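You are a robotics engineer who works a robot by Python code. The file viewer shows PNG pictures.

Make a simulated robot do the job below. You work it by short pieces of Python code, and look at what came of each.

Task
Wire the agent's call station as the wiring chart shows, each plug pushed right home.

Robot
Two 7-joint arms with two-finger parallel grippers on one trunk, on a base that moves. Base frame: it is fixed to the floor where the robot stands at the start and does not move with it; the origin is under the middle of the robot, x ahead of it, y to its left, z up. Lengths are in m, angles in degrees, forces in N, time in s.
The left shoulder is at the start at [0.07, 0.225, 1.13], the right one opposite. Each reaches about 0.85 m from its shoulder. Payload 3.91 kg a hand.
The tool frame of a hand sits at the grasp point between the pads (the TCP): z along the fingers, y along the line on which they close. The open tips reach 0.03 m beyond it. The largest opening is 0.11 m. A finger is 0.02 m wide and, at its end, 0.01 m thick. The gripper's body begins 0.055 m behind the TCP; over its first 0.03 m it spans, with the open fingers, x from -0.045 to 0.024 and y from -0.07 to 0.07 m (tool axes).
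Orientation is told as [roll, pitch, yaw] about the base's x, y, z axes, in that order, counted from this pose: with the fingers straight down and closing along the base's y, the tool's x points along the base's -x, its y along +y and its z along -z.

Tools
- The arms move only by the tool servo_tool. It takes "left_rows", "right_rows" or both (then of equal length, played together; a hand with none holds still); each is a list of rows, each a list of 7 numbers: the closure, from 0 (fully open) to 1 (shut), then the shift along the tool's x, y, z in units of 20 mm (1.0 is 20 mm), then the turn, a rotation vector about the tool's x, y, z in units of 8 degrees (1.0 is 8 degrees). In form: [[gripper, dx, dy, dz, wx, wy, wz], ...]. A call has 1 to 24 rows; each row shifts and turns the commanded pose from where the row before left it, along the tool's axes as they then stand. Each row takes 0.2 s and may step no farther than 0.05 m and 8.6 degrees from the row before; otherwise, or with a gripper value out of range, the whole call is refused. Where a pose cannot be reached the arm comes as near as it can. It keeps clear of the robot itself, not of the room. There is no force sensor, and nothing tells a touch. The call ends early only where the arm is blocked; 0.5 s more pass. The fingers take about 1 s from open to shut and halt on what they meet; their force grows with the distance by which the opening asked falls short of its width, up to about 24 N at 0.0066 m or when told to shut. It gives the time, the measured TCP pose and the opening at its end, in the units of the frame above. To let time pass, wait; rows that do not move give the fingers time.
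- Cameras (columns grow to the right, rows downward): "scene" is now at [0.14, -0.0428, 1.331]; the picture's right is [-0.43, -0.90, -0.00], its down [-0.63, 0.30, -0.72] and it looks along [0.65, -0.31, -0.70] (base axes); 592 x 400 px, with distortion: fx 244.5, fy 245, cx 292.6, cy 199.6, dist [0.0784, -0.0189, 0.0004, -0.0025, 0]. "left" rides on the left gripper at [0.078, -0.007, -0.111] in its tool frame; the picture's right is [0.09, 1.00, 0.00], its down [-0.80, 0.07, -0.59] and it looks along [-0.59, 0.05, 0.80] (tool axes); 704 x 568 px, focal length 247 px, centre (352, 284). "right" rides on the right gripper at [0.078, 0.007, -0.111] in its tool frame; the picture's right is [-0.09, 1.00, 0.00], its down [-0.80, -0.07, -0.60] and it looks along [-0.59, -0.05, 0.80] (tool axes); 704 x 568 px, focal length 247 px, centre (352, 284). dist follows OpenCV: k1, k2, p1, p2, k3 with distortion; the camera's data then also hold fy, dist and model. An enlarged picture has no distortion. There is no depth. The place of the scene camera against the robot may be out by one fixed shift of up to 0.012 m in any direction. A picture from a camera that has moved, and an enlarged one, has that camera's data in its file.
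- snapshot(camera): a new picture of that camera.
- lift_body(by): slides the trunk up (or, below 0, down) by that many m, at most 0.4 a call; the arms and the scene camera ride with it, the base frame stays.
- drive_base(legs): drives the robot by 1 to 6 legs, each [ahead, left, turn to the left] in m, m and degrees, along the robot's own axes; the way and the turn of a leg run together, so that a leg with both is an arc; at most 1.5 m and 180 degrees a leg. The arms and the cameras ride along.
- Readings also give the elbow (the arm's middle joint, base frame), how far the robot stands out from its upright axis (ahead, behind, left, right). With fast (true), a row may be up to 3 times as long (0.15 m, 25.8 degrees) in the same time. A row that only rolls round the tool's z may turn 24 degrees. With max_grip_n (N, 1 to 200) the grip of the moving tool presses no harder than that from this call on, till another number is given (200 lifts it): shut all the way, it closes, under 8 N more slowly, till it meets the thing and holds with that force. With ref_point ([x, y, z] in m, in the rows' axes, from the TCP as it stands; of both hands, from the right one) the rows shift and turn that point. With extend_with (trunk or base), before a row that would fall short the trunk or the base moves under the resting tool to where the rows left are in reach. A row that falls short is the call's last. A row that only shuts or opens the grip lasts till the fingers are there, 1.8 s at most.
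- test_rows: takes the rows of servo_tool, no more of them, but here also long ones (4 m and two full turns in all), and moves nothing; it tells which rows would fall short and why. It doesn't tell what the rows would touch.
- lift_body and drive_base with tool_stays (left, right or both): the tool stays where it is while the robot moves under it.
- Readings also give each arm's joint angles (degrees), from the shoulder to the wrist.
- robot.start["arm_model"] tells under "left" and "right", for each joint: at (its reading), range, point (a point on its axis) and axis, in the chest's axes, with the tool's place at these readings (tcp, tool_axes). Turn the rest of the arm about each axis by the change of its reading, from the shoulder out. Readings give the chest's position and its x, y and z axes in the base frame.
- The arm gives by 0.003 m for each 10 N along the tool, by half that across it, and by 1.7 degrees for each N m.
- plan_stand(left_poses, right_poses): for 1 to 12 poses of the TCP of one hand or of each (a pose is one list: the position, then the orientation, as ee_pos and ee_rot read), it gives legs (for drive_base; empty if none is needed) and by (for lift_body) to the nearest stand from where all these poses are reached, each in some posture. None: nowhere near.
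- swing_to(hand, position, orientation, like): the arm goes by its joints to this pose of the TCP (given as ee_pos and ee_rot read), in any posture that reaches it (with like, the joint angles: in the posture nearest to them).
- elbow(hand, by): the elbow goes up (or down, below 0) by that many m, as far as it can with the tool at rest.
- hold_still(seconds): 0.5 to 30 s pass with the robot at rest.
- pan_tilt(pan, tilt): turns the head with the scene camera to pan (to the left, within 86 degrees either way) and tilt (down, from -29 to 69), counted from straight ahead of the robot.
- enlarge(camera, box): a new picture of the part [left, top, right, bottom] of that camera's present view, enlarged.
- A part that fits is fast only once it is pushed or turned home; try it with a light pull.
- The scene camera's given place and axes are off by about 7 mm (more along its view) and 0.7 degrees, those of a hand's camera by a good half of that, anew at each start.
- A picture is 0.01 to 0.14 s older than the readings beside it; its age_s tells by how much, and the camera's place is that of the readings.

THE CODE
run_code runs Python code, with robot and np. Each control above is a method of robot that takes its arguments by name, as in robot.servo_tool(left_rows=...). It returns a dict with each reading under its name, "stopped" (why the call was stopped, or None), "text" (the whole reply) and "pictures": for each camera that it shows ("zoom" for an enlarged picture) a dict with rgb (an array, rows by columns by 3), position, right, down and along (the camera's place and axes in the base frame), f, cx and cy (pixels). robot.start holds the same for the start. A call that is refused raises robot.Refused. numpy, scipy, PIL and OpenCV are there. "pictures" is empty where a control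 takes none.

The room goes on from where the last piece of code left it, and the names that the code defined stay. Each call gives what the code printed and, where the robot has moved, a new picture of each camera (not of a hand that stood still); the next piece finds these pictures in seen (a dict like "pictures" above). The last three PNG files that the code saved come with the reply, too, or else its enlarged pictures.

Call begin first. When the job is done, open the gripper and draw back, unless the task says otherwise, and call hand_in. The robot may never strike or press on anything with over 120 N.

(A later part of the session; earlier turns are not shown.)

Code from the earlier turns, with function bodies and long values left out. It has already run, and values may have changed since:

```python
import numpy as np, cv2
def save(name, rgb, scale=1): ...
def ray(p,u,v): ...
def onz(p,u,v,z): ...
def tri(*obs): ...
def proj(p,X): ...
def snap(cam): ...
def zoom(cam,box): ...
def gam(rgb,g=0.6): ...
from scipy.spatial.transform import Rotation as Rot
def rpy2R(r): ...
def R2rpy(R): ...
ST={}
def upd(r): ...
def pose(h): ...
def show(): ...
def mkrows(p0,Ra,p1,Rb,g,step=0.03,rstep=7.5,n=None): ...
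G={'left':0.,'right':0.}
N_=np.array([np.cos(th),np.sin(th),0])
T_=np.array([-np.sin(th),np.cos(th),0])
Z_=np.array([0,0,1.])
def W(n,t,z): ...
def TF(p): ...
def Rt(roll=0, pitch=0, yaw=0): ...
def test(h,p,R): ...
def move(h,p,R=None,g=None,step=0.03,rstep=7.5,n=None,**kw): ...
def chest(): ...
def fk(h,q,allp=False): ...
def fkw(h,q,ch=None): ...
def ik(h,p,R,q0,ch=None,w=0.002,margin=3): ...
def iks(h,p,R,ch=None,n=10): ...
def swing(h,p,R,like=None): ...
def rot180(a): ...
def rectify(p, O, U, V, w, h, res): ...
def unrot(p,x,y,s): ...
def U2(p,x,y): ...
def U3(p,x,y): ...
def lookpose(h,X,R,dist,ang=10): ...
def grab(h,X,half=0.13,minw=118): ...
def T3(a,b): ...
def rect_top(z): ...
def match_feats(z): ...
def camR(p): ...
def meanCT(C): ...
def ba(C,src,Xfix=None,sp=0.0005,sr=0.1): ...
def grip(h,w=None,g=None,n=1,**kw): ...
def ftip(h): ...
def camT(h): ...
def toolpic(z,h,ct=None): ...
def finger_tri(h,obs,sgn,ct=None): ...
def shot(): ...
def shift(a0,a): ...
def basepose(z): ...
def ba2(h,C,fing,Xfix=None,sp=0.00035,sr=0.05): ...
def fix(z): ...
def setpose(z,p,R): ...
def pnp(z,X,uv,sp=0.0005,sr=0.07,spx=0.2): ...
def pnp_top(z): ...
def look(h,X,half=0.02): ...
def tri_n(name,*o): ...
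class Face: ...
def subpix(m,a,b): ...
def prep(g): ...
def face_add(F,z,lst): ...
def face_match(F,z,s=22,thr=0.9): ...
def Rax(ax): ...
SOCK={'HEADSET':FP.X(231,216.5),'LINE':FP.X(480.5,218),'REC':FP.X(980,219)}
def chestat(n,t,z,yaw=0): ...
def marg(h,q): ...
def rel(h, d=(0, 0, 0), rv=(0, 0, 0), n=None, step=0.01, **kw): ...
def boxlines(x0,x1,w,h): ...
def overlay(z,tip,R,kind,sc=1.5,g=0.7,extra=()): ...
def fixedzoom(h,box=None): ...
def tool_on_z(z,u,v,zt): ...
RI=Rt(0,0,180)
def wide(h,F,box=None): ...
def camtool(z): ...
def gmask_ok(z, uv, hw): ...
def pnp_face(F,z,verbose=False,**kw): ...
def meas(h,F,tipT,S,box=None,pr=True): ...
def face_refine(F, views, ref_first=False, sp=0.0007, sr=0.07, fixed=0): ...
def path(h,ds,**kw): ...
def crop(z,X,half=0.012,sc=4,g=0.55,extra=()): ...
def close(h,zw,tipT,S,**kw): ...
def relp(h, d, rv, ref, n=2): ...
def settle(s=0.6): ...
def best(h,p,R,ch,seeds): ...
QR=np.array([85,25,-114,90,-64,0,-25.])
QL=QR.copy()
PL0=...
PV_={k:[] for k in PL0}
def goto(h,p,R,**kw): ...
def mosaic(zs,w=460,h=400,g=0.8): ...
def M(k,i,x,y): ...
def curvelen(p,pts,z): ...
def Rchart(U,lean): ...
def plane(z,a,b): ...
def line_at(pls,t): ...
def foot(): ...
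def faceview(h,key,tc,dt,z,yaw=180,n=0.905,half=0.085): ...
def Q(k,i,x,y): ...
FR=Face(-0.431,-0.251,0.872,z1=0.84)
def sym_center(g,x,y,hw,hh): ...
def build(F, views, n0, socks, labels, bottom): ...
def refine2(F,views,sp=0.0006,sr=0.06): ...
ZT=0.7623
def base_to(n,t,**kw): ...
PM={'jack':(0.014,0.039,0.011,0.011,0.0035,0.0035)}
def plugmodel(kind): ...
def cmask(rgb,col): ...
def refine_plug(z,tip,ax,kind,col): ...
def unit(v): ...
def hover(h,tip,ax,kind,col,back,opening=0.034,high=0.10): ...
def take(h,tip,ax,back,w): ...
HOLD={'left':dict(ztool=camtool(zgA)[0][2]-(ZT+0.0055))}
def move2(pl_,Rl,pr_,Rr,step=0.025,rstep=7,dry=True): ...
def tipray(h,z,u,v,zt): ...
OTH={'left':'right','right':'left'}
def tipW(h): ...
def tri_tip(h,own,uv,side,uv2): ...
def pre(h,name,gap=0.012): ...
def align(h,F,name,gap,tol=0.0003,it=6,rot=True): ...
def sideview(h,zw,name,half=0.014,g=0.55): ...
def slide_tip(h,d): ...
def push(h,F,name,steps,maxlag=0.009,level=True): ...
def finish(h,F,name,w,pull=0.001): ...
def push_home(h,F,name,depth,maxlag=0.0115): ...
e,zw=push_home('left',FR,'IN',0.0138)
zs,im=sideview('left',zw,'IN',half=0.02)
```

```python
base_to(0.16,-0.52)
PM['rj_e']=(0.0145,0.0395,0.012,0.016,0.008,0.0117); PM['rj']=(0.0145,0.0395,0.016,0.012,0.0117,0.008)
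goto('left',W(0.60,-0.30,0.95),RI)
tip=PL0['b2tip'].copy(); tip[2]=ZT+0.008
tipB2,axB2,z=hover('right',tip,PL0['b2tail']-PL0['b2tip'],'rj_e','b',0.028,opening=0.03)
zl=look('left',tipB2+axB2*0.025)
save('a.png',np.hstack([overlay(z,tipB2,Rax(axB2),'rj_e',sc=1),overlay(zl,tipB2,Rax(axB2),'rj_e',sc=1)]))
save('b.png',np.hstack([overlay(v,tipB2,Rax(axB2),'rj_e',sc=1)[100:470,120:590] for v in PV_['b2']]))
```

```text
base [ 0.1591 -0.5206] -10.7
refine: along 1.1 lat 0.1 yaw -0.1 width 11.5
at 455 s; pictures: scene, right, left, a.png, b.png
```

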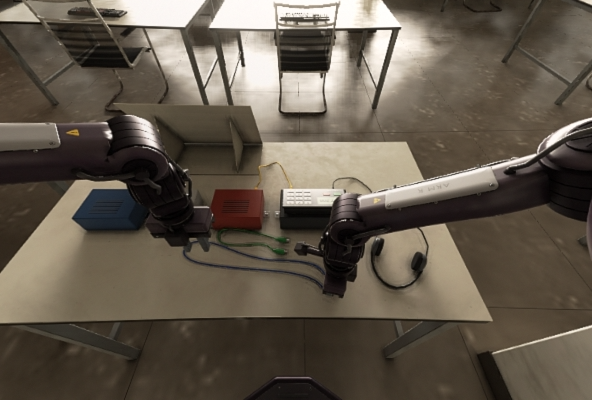

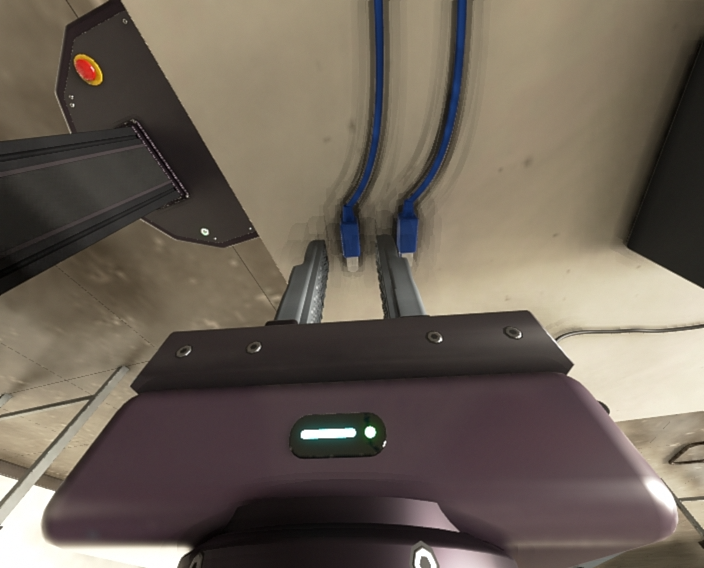

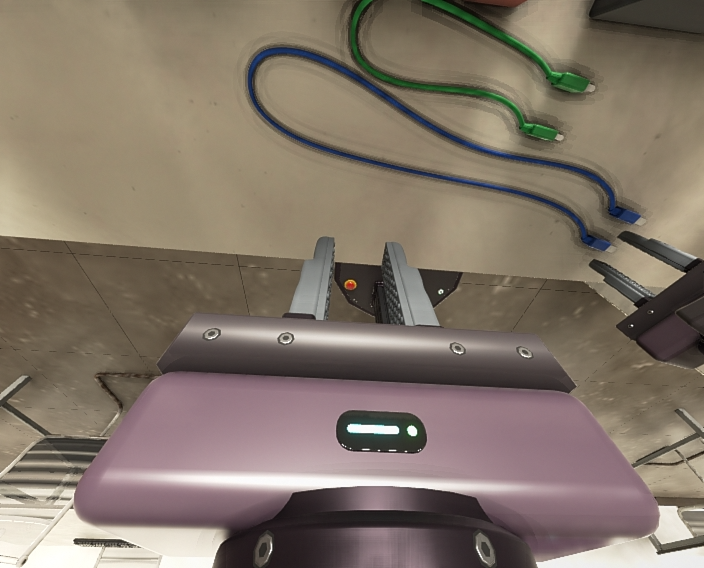

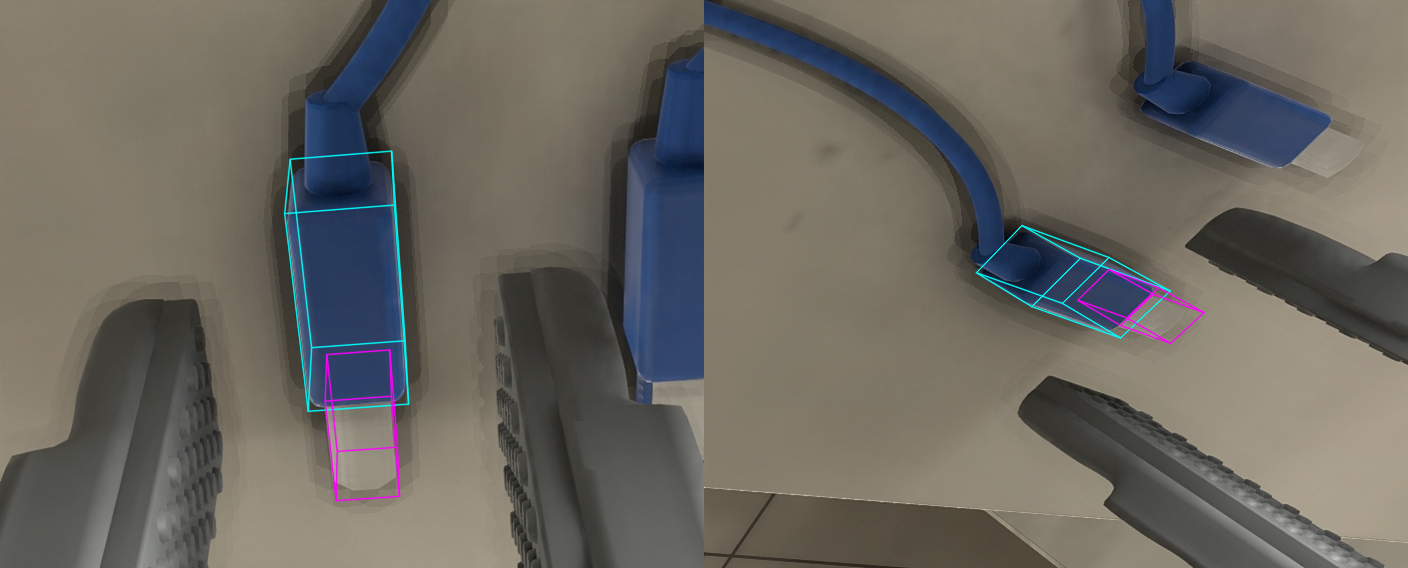

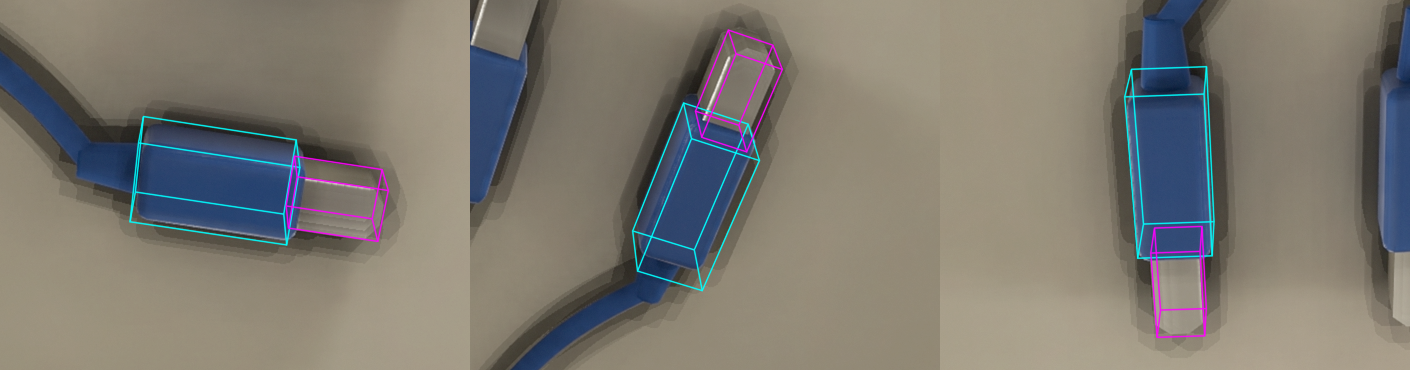

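```python
PM['rj_e']=(0.014,0.039,0.0117,0.015,0.008,0.0115); PM['rj']=(0.014,0.039,0.015,0.0117,0.0115,0.008)
def rollpose(c,ax,deg,zt):
    R=Rax(ax)@Rot.from_euler('x',deg,degrees=True).as_matrix(); return c-R[:,2]*zt,R
c=tipB2+axB2*0.027; c[2]=ZT+0.013
for deg in [-50]:
    print(test('right',*rollpose(c,axB2,deg,0.0295)))
    for bn in [0.16,0.08,0.02]:
        for dg in [0,deg]:
            q,e,ea=ik('right',*rollpose(c,axB2,dg,0.0295),np.array(ST['right_joint angles']),chestat(bn,-0.52,1.255)); print(bn,dg,q.round(0),round(e,4),TF(fkw('right',q,chestat(bn,-0.52,1.255))[2][3]))
```

```text
every row is in reach
0.16 0 [  80.   28. -114.   99.  -63.  -13.  -97.] 0.0 [ 0.4959 -0.8676  1.1997]
0.16 -50 [  57.   26. -115.  108.  -49.  -89. -100.] 0.0 [ 0.4566 -0.8614  1.1002]
0.08 0 [  81.   22. -113.   81.  -62.   -4. -107.] 0.0 [ 0.4285 -0.8374  1.2031]
0.08 -50 [  71.   18. -123.   98.  -53.  -73.  -90.] 0.0 [ 0.4177 -0.8229  1.1497]
0.02 0 [  81.   14. -114.   64.  -63.    3. -115.] 0.0 [ 0.3776 -0.8007  1.2   ]
0.02 -50 [  69.   23. -118.   91.  -33.  -68. -117.] 0.0 [ 0.3489 -0.8446  1.1459]
at 455 s; pictures: scene
```

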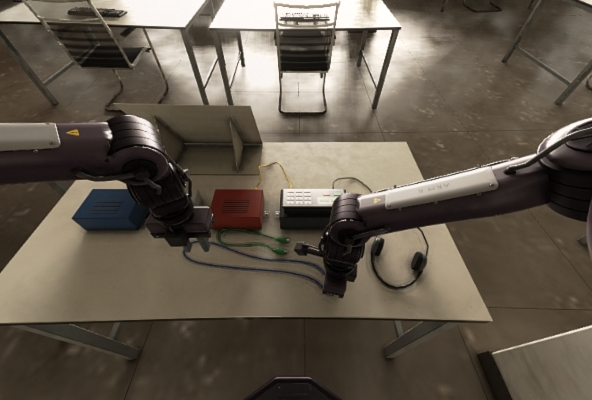

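```python
rel('right',Z_*0.03); base_to(0.10,-0.52,tool_stays='both')
def tilt_down(h,tip,ax,back,w,hh,deg,shift=(0,0,0),col='b',kind='rj_e',cover=0.008):
    gp=tip+ax*back; gp[2]=ZT+hh-cover+0.030; R=Rax(ax)
    move(h,gp+Z_*0.018,R,step=0.01); settle(); z=look(h,tip+ax*back); tip,ax=refine_plug(z,tip,ax,kind,col)
    gp=tip+ax*back; gp[2]=ZT+hh-cover+0.030; R=Rax(ax)
    move(h,gp,R,step=0.005); settle(); grip(h,w+0.004); grip(h,g=1.0); settle(); p=camtool(fixedzoom(h))[0]; zt=p[2]-(ZT+hh/2); print('width',ST[h+'_gripper_width'],'zt',zt)
    c=p-Z_*zt
    move(h,p+Z_*0.015,R,step=0.008)
    c2=c+np.array(shift); c2[2]=ZT+0.025
    move(h,*rollpose(c2,ax,deg,zt),rstep=5); settle()
    a=np.radians(abs(deg)); low=max(hh/2*np.cos(a)+w/2*np.sin(a),(0.030-zt)*np.cos(a)+(w/2+0.0085)*np.sin(a)); print('low',low)
    c2[2]=ZT+low+0.0003
    move(h,*rollpose(c2,ax,deg,zt),step=0.003); settle(); print(TF(pose(h)[0]-rollpose(c2,ax,deg,zt)[0]))
    return c2,ax
c2,ax2=tilt_down('right',tipB2,axB2,0.027,0.0117,0.015,-52,shift=-N_*0.008)
zl=look('left',c2); zr=look('right',c2)
save('a.png',np.hstack([gam(zr['rgb']),gam(zl['rgb'])]))
```

```text
base [ 0.1002 -0.52  ] -11.0
refine: along -0.5 lat 1.0 yaw 0.1 width 11.6
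width 0.0111 zt 0.03020663492679343
low 0.011180737150373009
move err right [ 0.0013 -0.0017 -0.0004] 0.17
[ 0.0013 -0.0016 -0.0003]
at 470 s; pictures: scene, right, a.png
```

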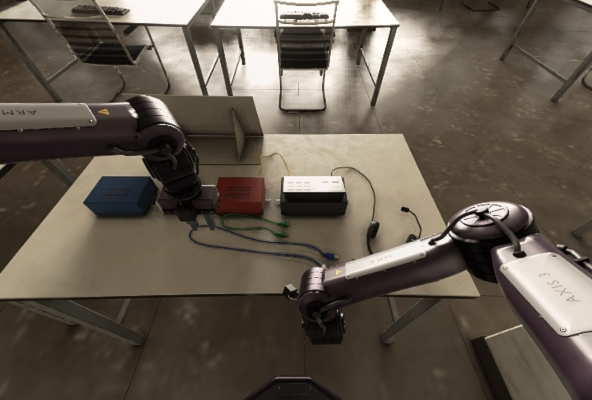

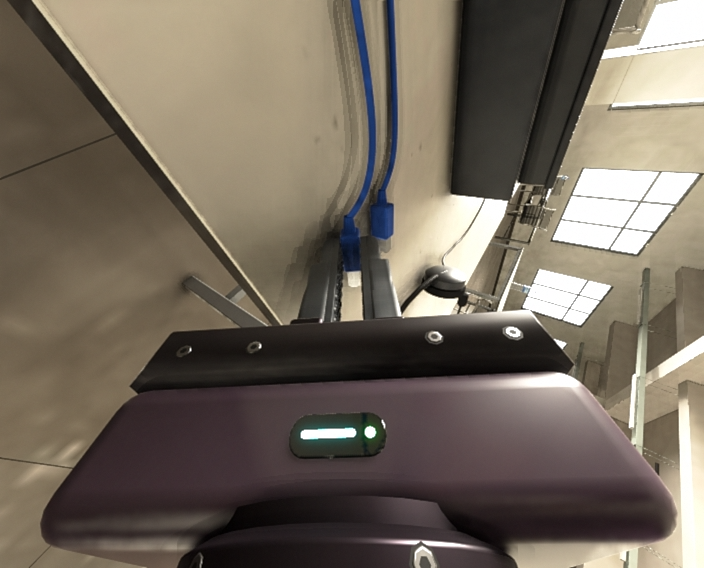

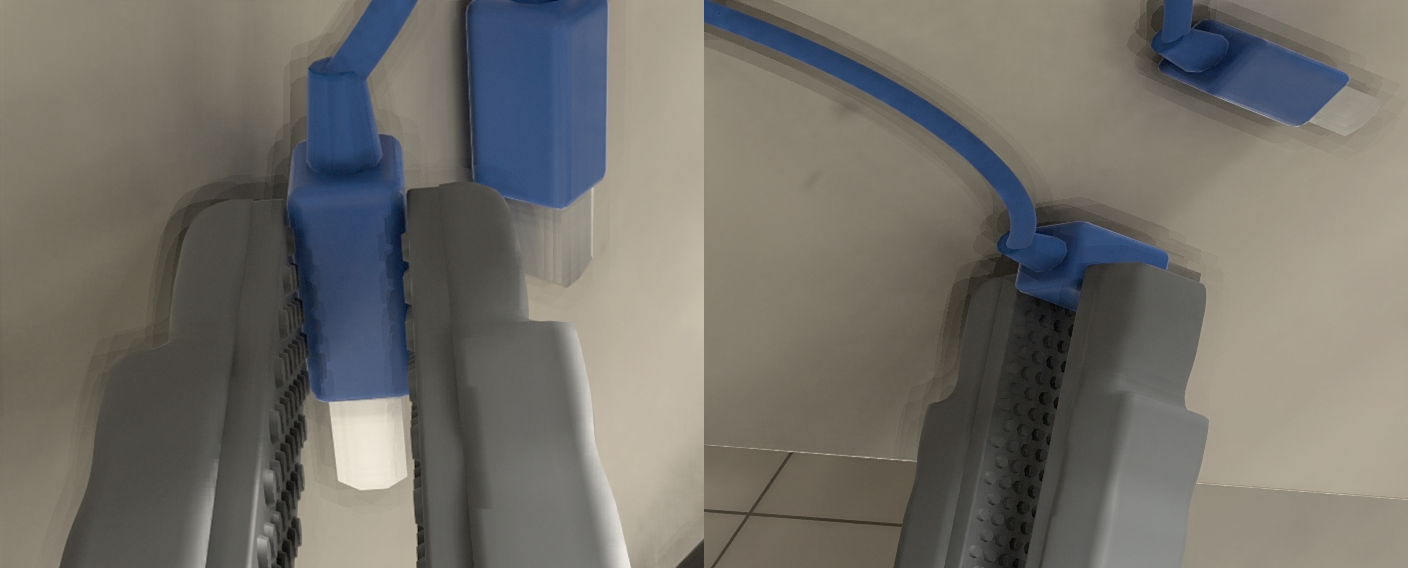

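```python
def tilt_release(h,w,deg):
    p,R=pose(h); s=1 if deg<0 else -1; up=R[:,1]*s
    G[h]=1-(w+0.007)/0.11
    path(h,[0*Z_,0*Z_,up*0.0015,up*0.002,0*Z_,0*Z_]); settle()
    z1=fixedzoom(h)
    out=unit([-R[0,2],-R[1,2],0])
    path(h,[out*0.002+Z_*0.0003]*5+[out*0.003+Z_*0.002]*4); settle()
    return z1
z1=tilt_release('right',0.0117,-52)
zl=look('left',c2); zr=look('right',c2)
save('a.png',np.hstack([gam(zr['rgb']),gam(zl['rgb'])])); save('b.png',gam(z1['rgb']))
```

```text
at 476 s; pictures: scene, right, a.png, b.png
```

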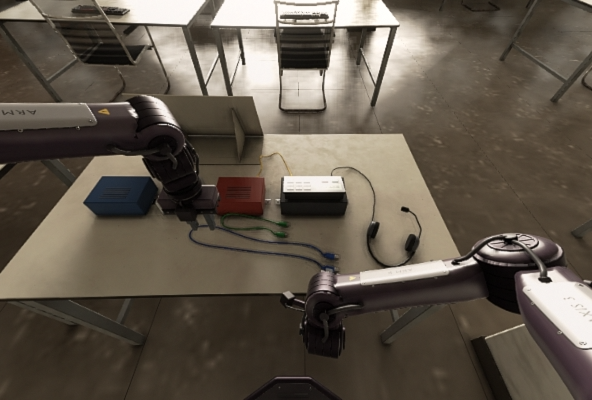

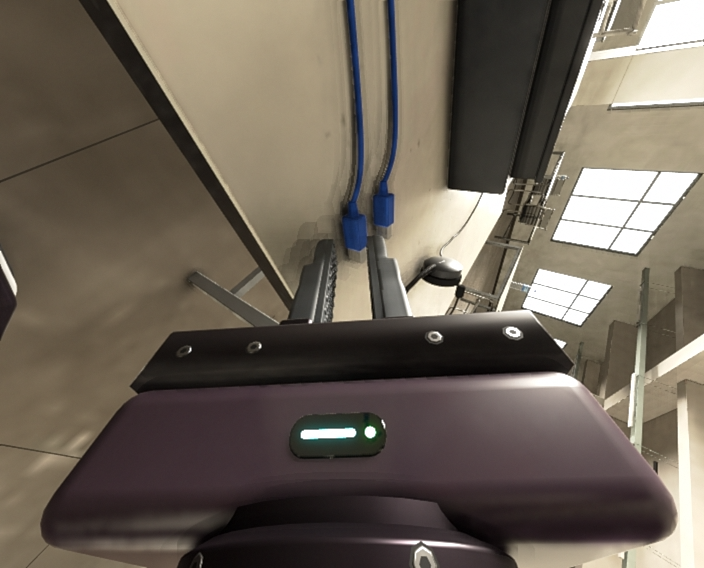

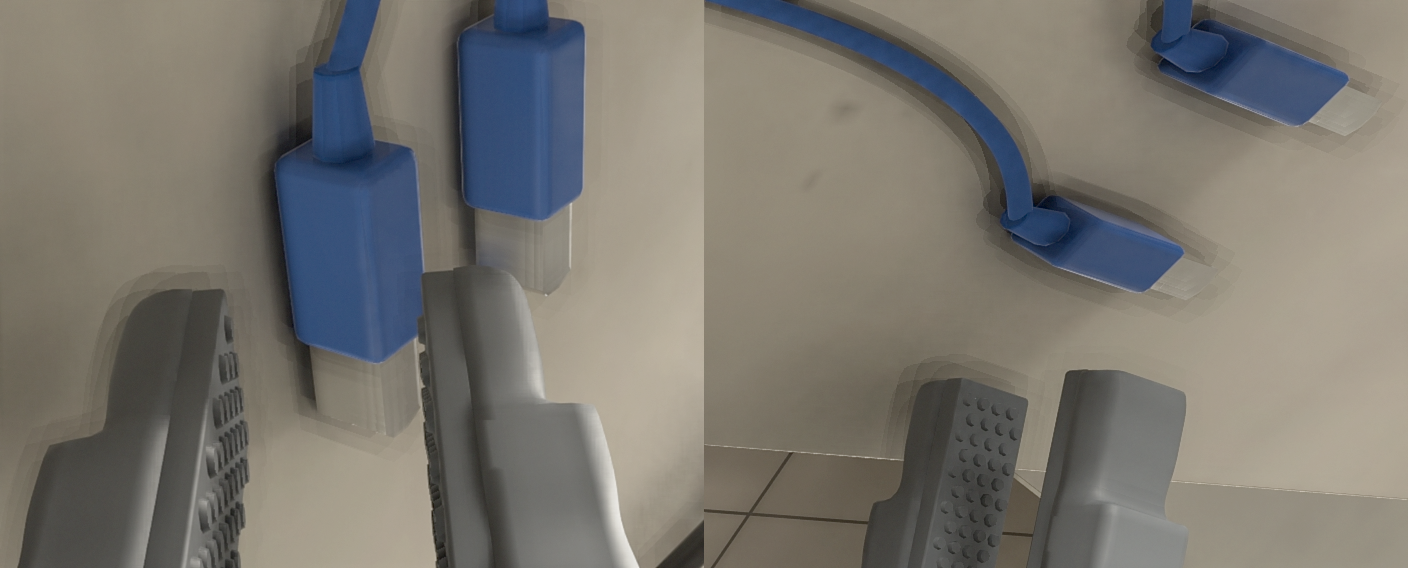

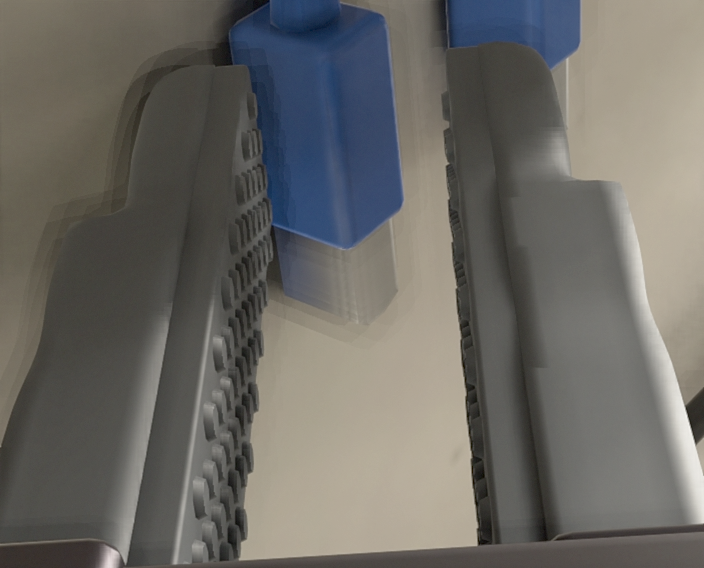

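```python
p,R=pose('right'); move('right',p+Z_*0.06,R)
goto('right',W(0.56,-0.64,0.90),Rt(0,0,255))
PIT=25
def Ry(a): return Rot.from_euler('y',a,degrees=True).as_matrix()
def Rx(a): return Rot.from_euler('x',a,degrees=True).as_matrix()
def handposes(tipW_,a,roll=45,yaw=180):
    RP=Rt(0,0,yaw)@Rx(roll if (Rt(0,0,180)@Rx(roll))[:,2]@T_>0 else -roll)
    RA=RP@Ry(PIT); pA=tipW_+RP@np.array([a-0.0105,0,0.003])-RA[:,2]*0.030
    RB=RP@Rx(90); 
    if RB[2,2]>0: RB=RP@Rx(-90)
    pB=tipW_+RP[:,0]*(a+0.0145)-RB[:,2]*0.025
    return RP,pA,RA,pB,RB
c=TF(ST['chest position']); print(c)
for nr,tr,zz in [(0.45,0,0.92),(0.50,0,0.92),(0.50,0,1.0),(0.42,0,0.95)]:
    RP,pA,RA,pB,RB=handposes(W(c[0]+nr,c[1]+tr,zz),0.014)
    qa=ik('right',pA,RA,QR); qb=ik('left',pB,RB,QL); print(nr,zz,qa[0].round(0),round(qa[1],4),qb[0].round(0),round(qb[1],4))
    print(robot.test_rows(right_rows=mkrows(*pose('right'),pA,RA,0.9,n=10),left_rows=mkrows(*pose('left'),pB,RB,0.7,n=10))['text'])
print(TF(RA.T),TF(RB.T))
```

```text
right [ 0.56 -0.64  0.9 ] right hand would fall short: row 2, 3 (row 2: the arm would meet the robot's body; short by 0.005 m and 4.0 degrees; another posture of the arm reaches the last pose; with extend_with the robot looks 
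[ 0.1059 -0.5185  1.2575]
0.45 0.92 [ 38.  51. -64. 120. -33. -24. -49.] 0.0 [ 69.  43. -85.  97. -47.  12. -39.] 0.0
every row is in reach
0.5 0.92 [ 55.  49. -79. 111. -29. -17. -43.] 0.0 [ 73.  37. -88.  84. -48.  19. -42.] 0.0
every row is in reach
0.5 1.0 [ 60.  50. -69. 117. -43. -17. -32.] 0.0 [ 85.  40. -91.  91. -49.  23. -32.] 0.0
right hand would fall short: row 6, 7, 8, 9, 10 (row 6: the arm would meet the robot's body; short by 0.005 m and 3.0 degrees; another posture of the arm reaches the last pose; with extend_with the robot looks for a place from which the rows are in reach)
0.42 0.95 [ 48.  56. -73. 128. -31. -26. -40.] 0.0 [ 71.  47. -84. 106. -48.  10. -34.] 0.0
right hand would fall short: row 7, 8, 9, 10 (row 7: the arm would meet the robot's body; short by 0.01 m and 9.0 degrees; another posture of the arm reaches the last pose; with extend_with the robot looks for a place from which the rows are in reach)
[[ 0.9063 -0.2988  0.2988]
 [-0.     -0.7071 -0.7071]
 [ 0.4226  0.6409 -0.6409]] [[ 1.     -0.      0.    ]
 [-0.     -0.7071  0.7071]
 [-0.     -0.7071 -0.7071]]
at 477 s; pictures: scene, right
```

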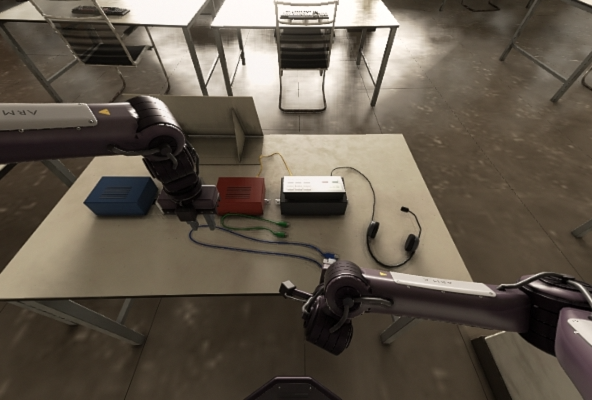

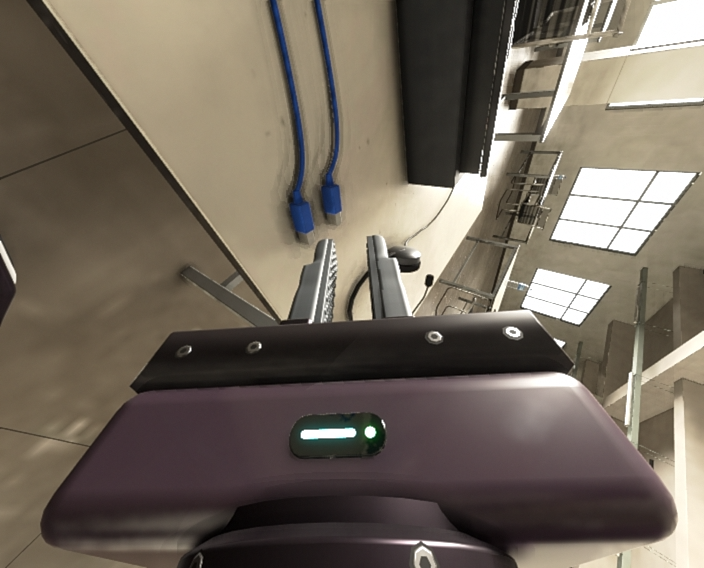

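```python
show()
p,R=pose('right')
for tgt,Rg in [(W(0.56,-0.64,0.90),Rt(0,0,230)),(W(0.56,-0.64,0.88),Rt(0,0,200)),(W(0.56,-0.64,0.86),Rt(0,0,255)),(p,Rt(0,0,255)@Rx(-25))]:
    print(robot.test_rows(right_rows=mkrows(p,R,tgt,Rg,0.8,n=10))['text'])
```

```text
time_s 476.6
left_ee_pos [0.5352, -0.4054, 0.9497]
left_ee_rot [0.2, 0.1, 169.4]
left_gripper_width 0.0309
left_joint angles [108.1, 40.8, -123.0, 98.2, -67.1, 10.2, -34.2]
left_elbow [0.3753, -0.1845, 1.3235]
right_ee_pos [0.3858, -0.6965, 0.8637]
right_ee_rot [52.0, 0.0, -113.5]
right_gripper_width 0.019
right_joint angles [44.7, 32.3, -88.3, 114.7, -68.7, -96.5, -103.8]
right_elbow [0.184, -0.9407, 1.0699]
robot x, y, heading [0.0027, -0.5296, -11.0]
stands out [0.601, 0.265, 0.489, 0.43]
chest position [0.0087, -0.5291, 1.2575]
trunk travel left (down, up) [-0.75, 0.19]
right hand would fall short: row 8, 9, 10 (row 8: the arm would meet the robot's body; short by 0.007 m and 6.0 degrees; another posture of the arm reaches the last pose; with extend_with the robot looks for a place from which the rows are in reach)
every row is in reach
right hand would fall short: row 8, 9, 10 (row 8: joint 5, 7 at its end (1 is at the shoulder); short by 0.006 m and 5.0 degrees; another posture of the arm reaches the last pose; with extend_with the robot looks for a place from which the rows are in reach)
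every row is in reach
at 477 s; pictures: scene
```

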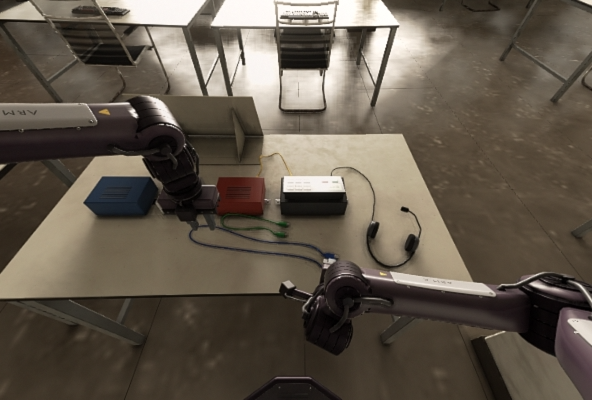

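```python
def goodelbow(h,p=None,R=None):
    q,e,ea=ik(h,*(pose(h) if p is None else (p,R)),np.array(ST[h+'_joint angles']),w=0.004)
    dz=fkw(h,q)[2][3][2]-ST[h+'_elbow'][2]
    if abs(dz)>0.025:
        try: upd(robot.elbow(hand=h,by=float(dz)))
        except robot.Refused as ex: print(ex)
    print(h,'elbow',round(dz,3),ST[h+'_joint angles'])
goodelbow('right')
goto('right',W(0.53,-0.63,0.875),Rt(0,0,255)@Rx(-25)); goodelbow('right')
goto('right',W(0.55,-0.64,0.87),Rt(0,0,257)); goodelbow('right')
grip('right',0.03)
z=look('right',W(0.55,-0.625,0.77)); save('a.png',gam(z['rgb']))
```

```text
right elbow 0.03 [51.9, 34.9, -98.0, 117.4, -47.4, -94.2, -117.5]
move err right [-0.0018  0.0018  0.0004] 0.54
right elbow -0.001 [0.9, 12.5, -21.7, 116.0, -58.6, -93.8, -173.3]
right [ 0.55 -0.64  0.87] right hand would fall short: row 1 (row 1: joint 5, 7 at its end (1 is at the shoulder); short by 0.019 m and 19.0 degrees; another posture of the arm reaches the last pose; with extend_with the robot
right elbow -0.001 [0.9, 12.5, -21.7, 116.0, -58.6, -93.8, -173.3]
at 481 s; pictures: scene, right, a.png
```

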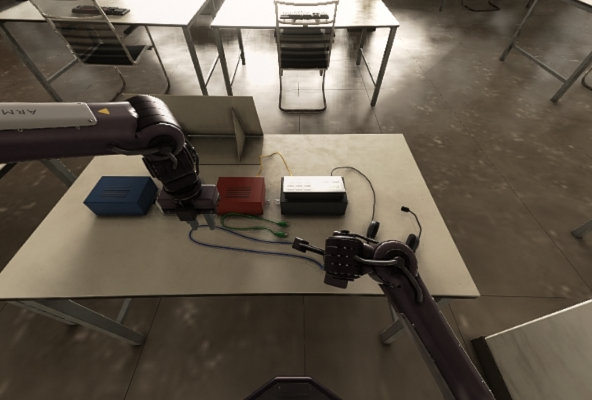

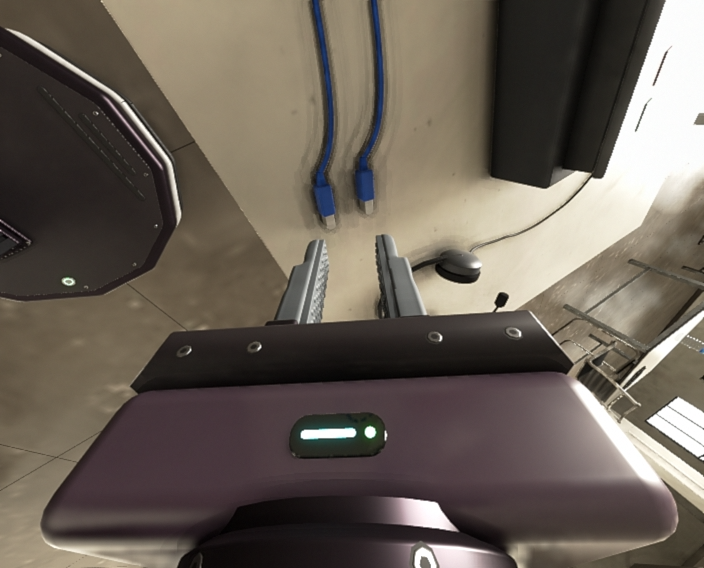

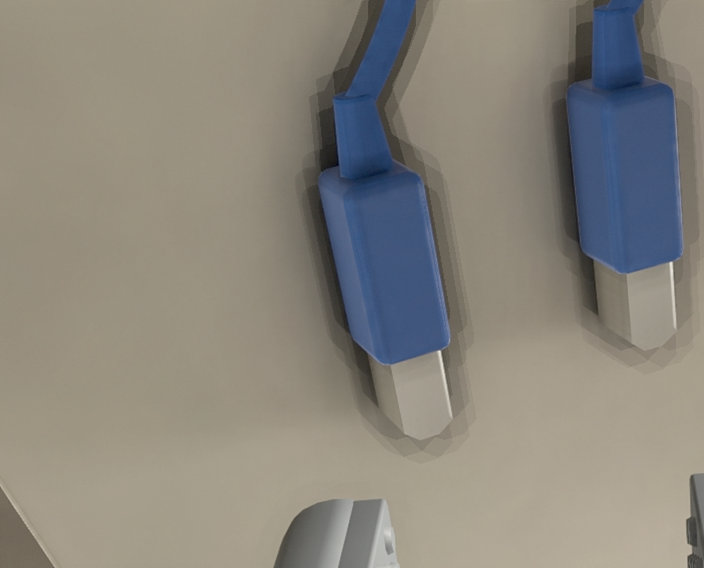

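```python
goto('left',W(0.58,-0.24,0.95),RI)
upd(robot.lift_body(by=0.15))
p=W(0.55,-0.66,1.06); R=Rt(0,0,240)
q,e,ea=ik('right',p,R,[85,25,-114,95,-64,-5,-85]); print(q.round(0),e)
swing('right',p,R,q); show()
upd(robot.lift_body(by=-0.15))
tipc=onz(z,425,425,ZT+0.0075); tailc=onz(z,356,100,ZT+0.0075); print(TF(tipc),TF(tailc))
```

```text
[ 101.   33. -120.  104.  -65.    3.  -81.] 7.19128286135279e-07
time_s 488.5
left_ee_pos [0.5267, -0.3429, 1.1021]
left_ee_rot [0.2, 0.1, 169.4]
left_gripper_width 0.0309
left_joint angles [111.2, 50.9, -126.6, 102.4, -67.6, 8.4, -40.9]
left_elbow [0.3456, -0.1374, 1.4689]
right_ee_pos [0.4196, -0.7503, 1.0593]
right_ee_rot [-0.1, -0.3, -130.6]
right_gripper_width 0.0299
right_joint angles [98.6, 33.4, -117.0, 104.1, -66.9, 1.5, -80.9]
right_elbow [0.2551, -0.9564, 1.4376]
robot x, y, heading [0.0027, -0.5296, -11.0]
stands out [0.581, 0.265, 0.529, 0.449]
chest position [0.0109, -0.5283, 1.4095]
trunk travel left (down, up) [-0.9, 0.04]
[ 0.5511 -0.6514  0.7698] [ 0.5602 -0.6042  0.7698]
at 491 s; pictures: scene, right, left
```

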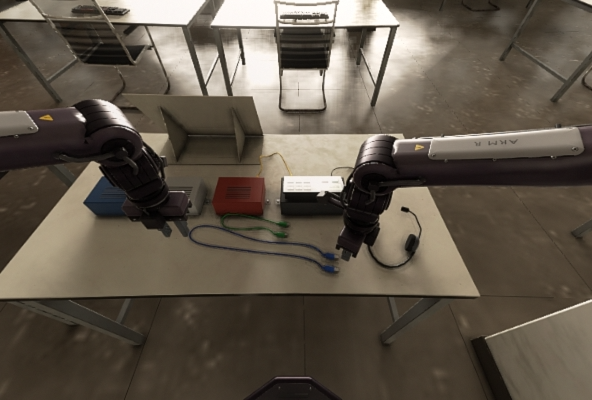

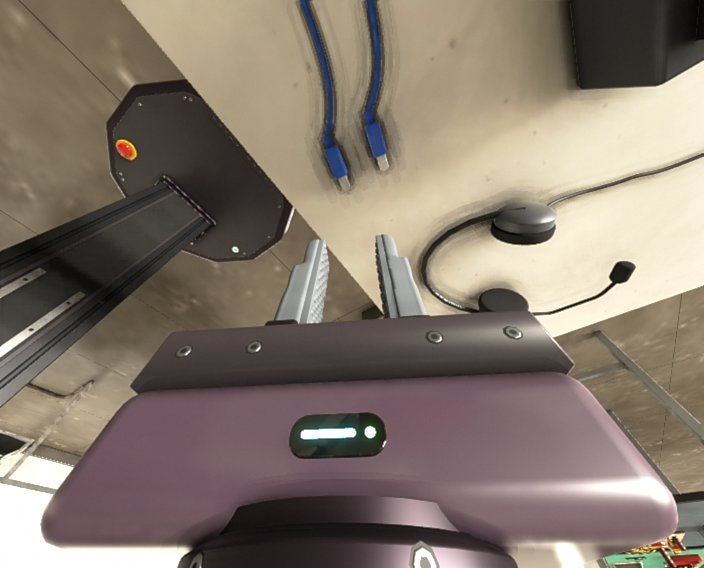

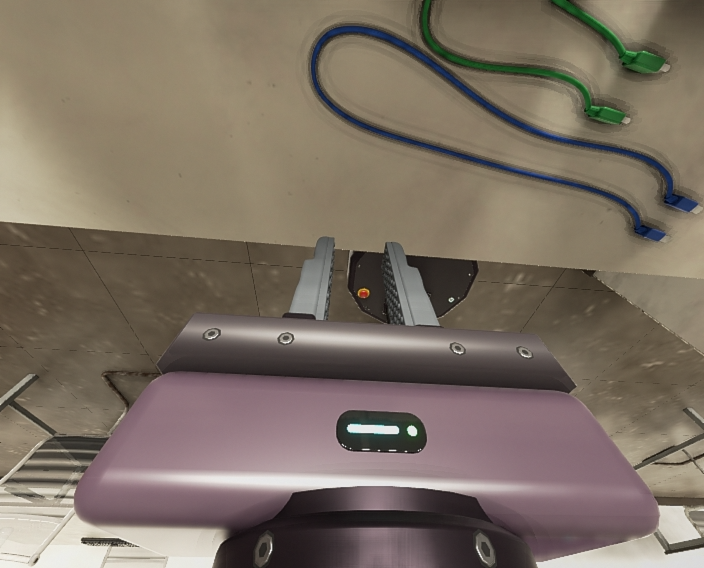

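```python
def nosepose(tip,ax,a):
    RP=Rax(ax); RA=RP@Ry(PIT); F=np.array([tip[0],tip[1],ZT+0.0008+0.01*np.sin(np.radians(PIT))])+RP[:,0]*(a-0.0015-0.01*np.cos(np.radians(PIT)))
    return F-RA[:,2]*0.030,RA
def pick_nose(h,tip,ax,kind,col,opening=0.028,high=0.07):
    a,b,w,hh,w2,h2=PM[kind]; ax=unit([ax[0],ax[1],0]); grip(h,opening)
    p,R=nosepose(tip,ax,a)
    if not(goto(h,p+Z_*high,R) and goto(h,p+Z_*0.025,R,step=0.02)): return None
    z=look(h,tip+ax*0.02); tip,ax=refine_plug(z,tip,ax,kind,col); p,R=nosepose(tip,ax,a)
    move(h,p+Z_*0.010,R,step=0.006); settle(); move(h,p,R,step=0.004); settle()
    z=look(h,tip+ax*0.02); tip,ax=refine_plug(z,tip,ax,kind,col); p,R=nosepose(tip,ax,a); e=camtool(z)[0]-p; print('at',Rax(ax).T@e*1e3)
    if np.linalg.norm(e)>0.001:
        rel(h,-e*0.85,n=3); settle(); z=look(h,tip+ax*0.02); tip,ax=refine_plug(z,tip,ax,kind,col); p,R=nosepose(tip,ax,a); print('at',Rax(ax).T@(camtool(z)[0]-p)*1e3)
    grip(h,w2+0.005); grip(h,g=1.0); settle(); z=look(h,tip+ax*0.02); tip,ax=refine_plug(z,tip,ax,kind,col); tp,R=camtool(z)
    HOLD[h]=dict(tip=R.T@(tip-tp),R=R.T@Rax(ax),kind=kind); print('width',ST[h+'_gripper_width'],HOLD[h]['tip'],np.degrees(Rot.from_matrix(HOLD[h]['R']).as_rotvec()))
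    im=overlay(z,tip,Rax(ax),kind,sc=1)
    rel(h,Z_*0.04,step=0.01); settle(); z=look(h,tipW(h)+ax*0.02); tp,R=camtool(z)
    return np.hstack([im,overlay(z,tp+R@HOLD[h]['tip'],R@HOLD[h]['R'],kind,sc=1)])
tipc[2]=ZT+0.0075
im=pick_nose('right',tipc,tailc-tipc,'rj_e','b'); save('a.png',im); print(ST['right_joint angles'])
```

```text
refine: along -0.7 lat 0.5 yaw -0.8 width 11.7
move err right [-0.001  -0.0017  0.0008] 0.26
refine: along -0.3 lat -0.7 yaw 0.1 width 11.7
at [-1.8491 -0.7965 -0.7882]
refine: along 0.4 lat -0.0 yaw 0.2 width 11.7
at [-0.1895 -0.4594  0.0572]
refine: along 0.1 lat -0.2 yaw -0.1 width 11.7
width 0.007 [-0.0022  0.0005  0.0264] [  0.158  -25.1246  -0.428 ]
[86.5, 49.1, -122.1, 103.3, -33.9, 1.6, -118.1]
at 503 s; pictures: scene, right, a.png
```

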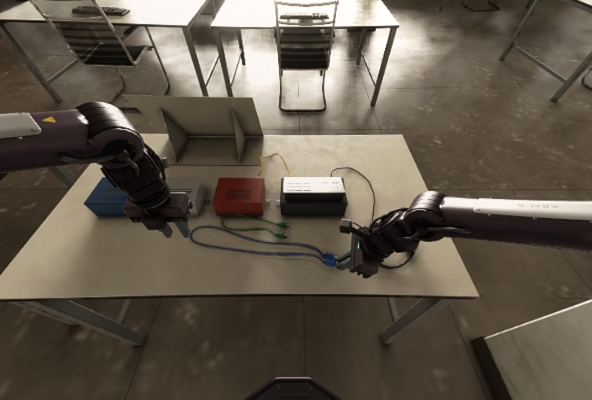

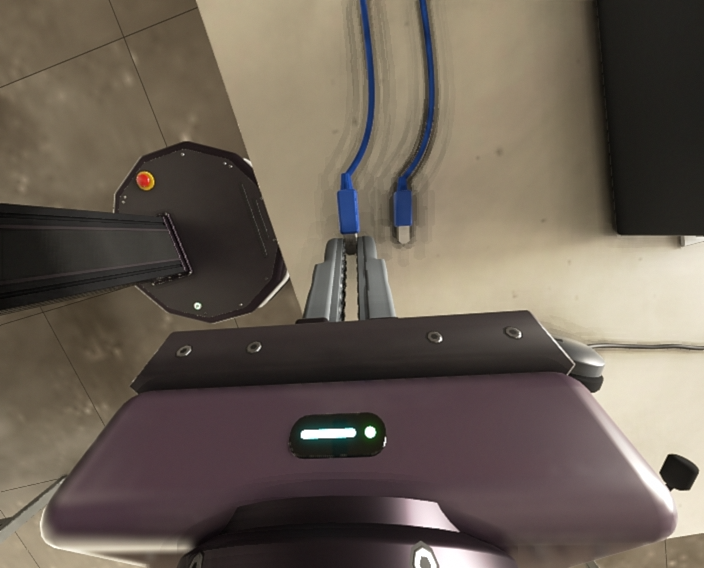

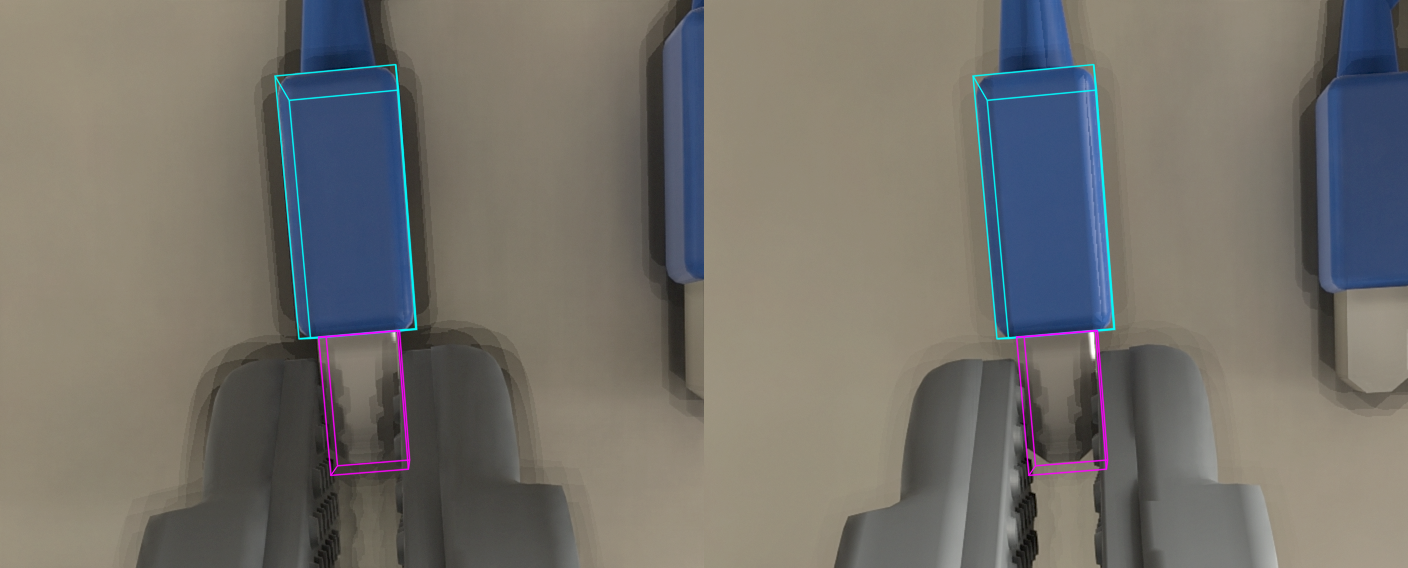

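```python
def plugpose(h): p,R=pose(h); return p+R@HOLD[h]['tip'],R@HOLD[h]['R']
def toolfor(h,tip,RP): R=RP@HOLD[h]['R'].T; return tip-R@HOLD[h]['tip'],R
def plug_to(h,tip,RP,**kw): return goto(h,*toolfor(h,tip,RP),**kw)
def recv(tip,RP,a,back=0.0145,zt=0.025):
    RB=RP@Rx(90)
    if RB[2,2]>0: RB=RP@Rx(-90)
    return tip+RP[:,0]*(a+back)-RB[:,2]*zt,RB
RH=handposes(W(0,0,0),0.014)[0]
goto('left',W(0.58,-0.20,0.97),RI)
plug_to('right',W(0.545,-0.58,0.87),Rt(0,0,225),step=0.02)
base_to(0.09,-0.40)
XHo=W(0.55,-0.41,0.91)
plug_to('right',XHo+T_*-0.02,Rt(0,0,190),step=0.02); plug_to('right',XHo,RH,step=0.02); print(ST['right_joint angles'])
grip('left',0.034)
pB,RB=recv(*plugpose('right'),0.014)
goto('left',pB-RB[:,2]*0.10+RB[:,0]*0.01,RB); goto('left',pB-RB[:,2]*0.04+RB[:,0]*0.006,RB,step=0.02); print(ST['left_joint angles'])
def both_view(holder):
    own=look(holder,tipW(holder)+plugpose(holder)[1][:,0]*0.02); tp,R=camtool(own); tip=tp+R@HOLD[holder]['tip']; RP=R@HOLD[holder]['R']
    oth=look(OTH[holder],tip+RP[:,0]*0.02); k=HOLD[holder]['kind']
    return own,oth,tip,RP,np.hstack([overlay(own,tip,RP,k,sc=1),overlay(oth,tip,RP,k,sc=1)])
own,oth,tip,RP,im=both_view('right'); save('a.png',im)
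```

```text
move err left [-0.0013  0.0004 -0.002 ] 0.45
move err right [-0.0013  0.0015  0.0014] 0.64
base [ 0.0898 -0.3989] -10.9
[69.4, 54.5, -101.5, 119.6, -16.6, -19.6, -38.4]
move err left [0.0026 0.0001 0.0004] 0.12
[88.2, 44.1, -108.6, 98.2, -32.4, 21.7, -30.2]
at 519 s; pictures: scene, right, left, a.png
```

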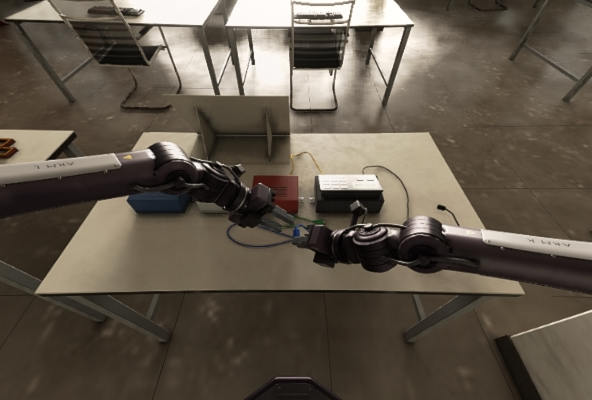

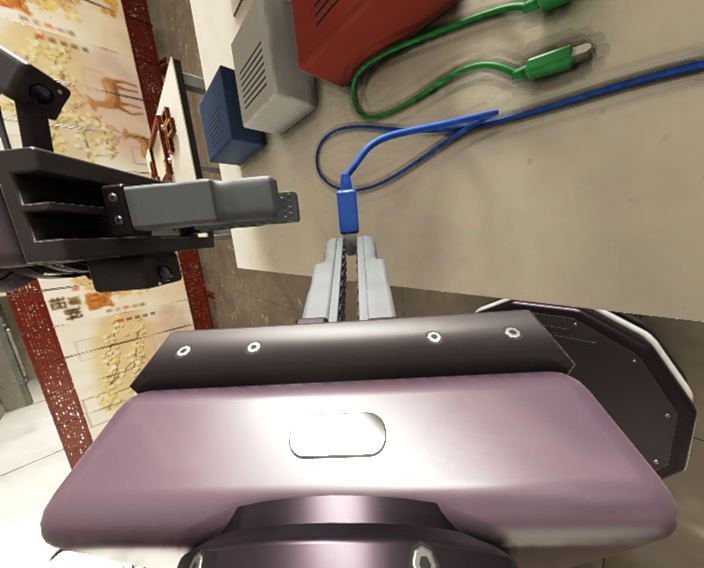

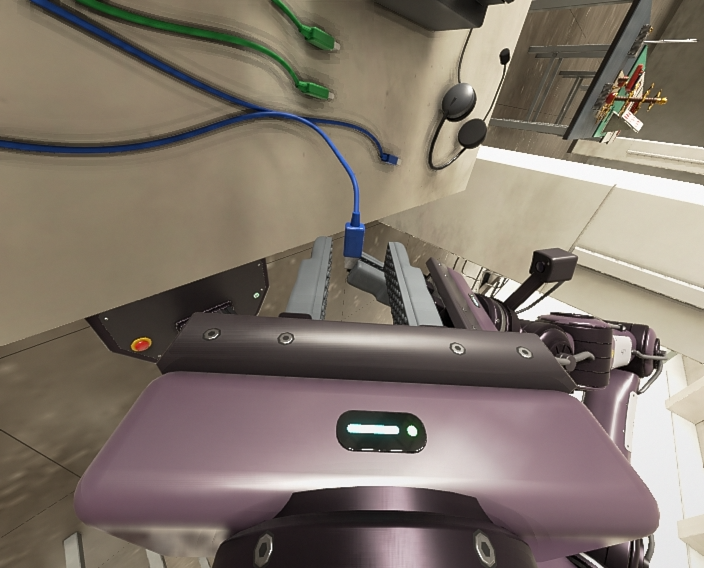

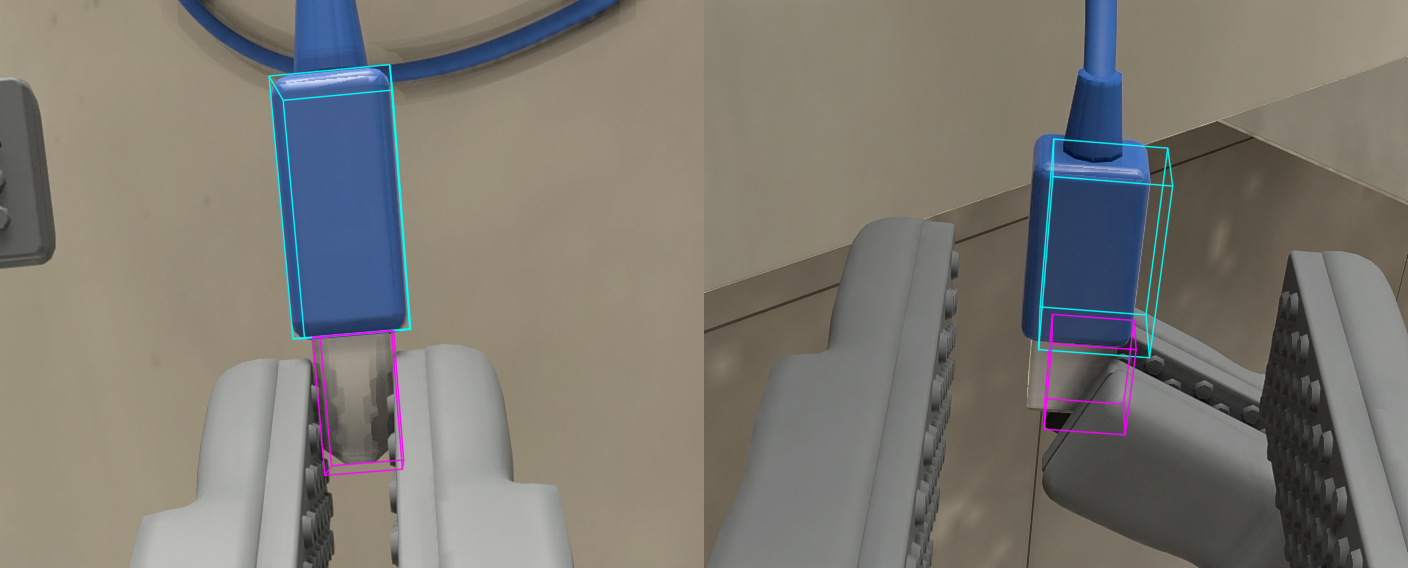

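```python
def refine_frame(z,tip,RP,kind,col,pr=True):
    # RP: x toward the cable, z away from the camera; kind gives the width across y and the height along z
    a,b,w,h,_,_=PM[kind]; ax=RP[:,0]; lat=-RP[:,1]; res=0.0001
    O=tip-RP[:,2]*(h/2-0.0012)-lat*0.018
    m=cmask(rectify(z,O,lat,ax,0.036,0.05,res),col)
    n,lab=cv2.connectedComponents(m.astype(np.uint8)); L=lab[int((a+b)/2/res),180]
    if L==0: print('no plug at centre'); return tip,RP
    m=lab==L; rows=np.where(m.sum(1)>0.6*w/res)[0]; r0=rows[0]; rs=np.arange(r0+30,r0+int((b-a)/res)-40)
    cs=np.array([(np.where(m[r])[0][[0,-1]]).mean() for r in rs]); ws=np.median(m[rs].sum(1))*res
    k,c0=np.polyfit(rs,cs,1); ax2=unit(ax+lat*k)
    tip2=O+lat*(k*r0+c0)*res+ax*r0*res-ax2*a+RP[:,2]*(h/2-0.0012)
    if pr: print('refine: along %.1f y %.1f yaw %.1f width %.1f'%((tip2-tip)@ax*1e3,(tip2-tip)@RP[:,1]*1e3,np.degrees(np.arctan(k)),ws*1e3))
    return tip2,np.array([ax2,np.cross(RP[:,2],ax2),RP[:,2]]).T
def handover_approach(kind,col,back=0.0145):
    a=PM[kind][0]; off=np.zeros(3)
    for dz,dx in [(0.04,0.006),(0.015,0.003),(0,0),(0,0)]:
        tip,RP=plugpose('right'); pB,RB=recv(tip,RP,a,back)
        if dz<0.04:
            d=pB+off-RB[:,2]*dz+RB[:,0]*dx-pose('left')[0]
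            if np.linalg.norm(d)>0.001: move('left',pB+off-RB[:,2]*dz+RB[:,0]*dx,RB,step=0.008); settle()
        z=look('left',tip+off+RP[:,0]*0.02); t2,R2=refine_frame(z,tip+off,RB,kind,col); off=t2-tip
        tp,R=camtool(z); print('plug in left tool',R.T@(t2-tp)*1e3)
    return z,t2,R2
z,t2,R2=handover_approach('rj','b')
own=look('right',t2+R2[:,0]*0.02)
save('a.png',np.hstack([gam(own['rgb']),overlay(z,t2,R2,'rj',sc=1)]))
```

```text
refine: along 0.7 y -2.1 yaw 0.1 width 14.6
plug in left tool [-35.6465  -2.2454  65.6912]
refine: along -1.5 y -0.4 yaw -0.0 width 14.6
plug in left tool [-30.7613   0.9509  39.6945]
refine: along 0.9 y 0.1 yaw 0.1 width 14.6
plug in left tool [-26.7212   0.6237  24.4366]
refine: along -0.4 y -1.0 yaw -0.1 width 14.6
plug in left tool [-29.4181   0.0206  25.4459]
at 523 s; pictures: scene, left, a.png
```

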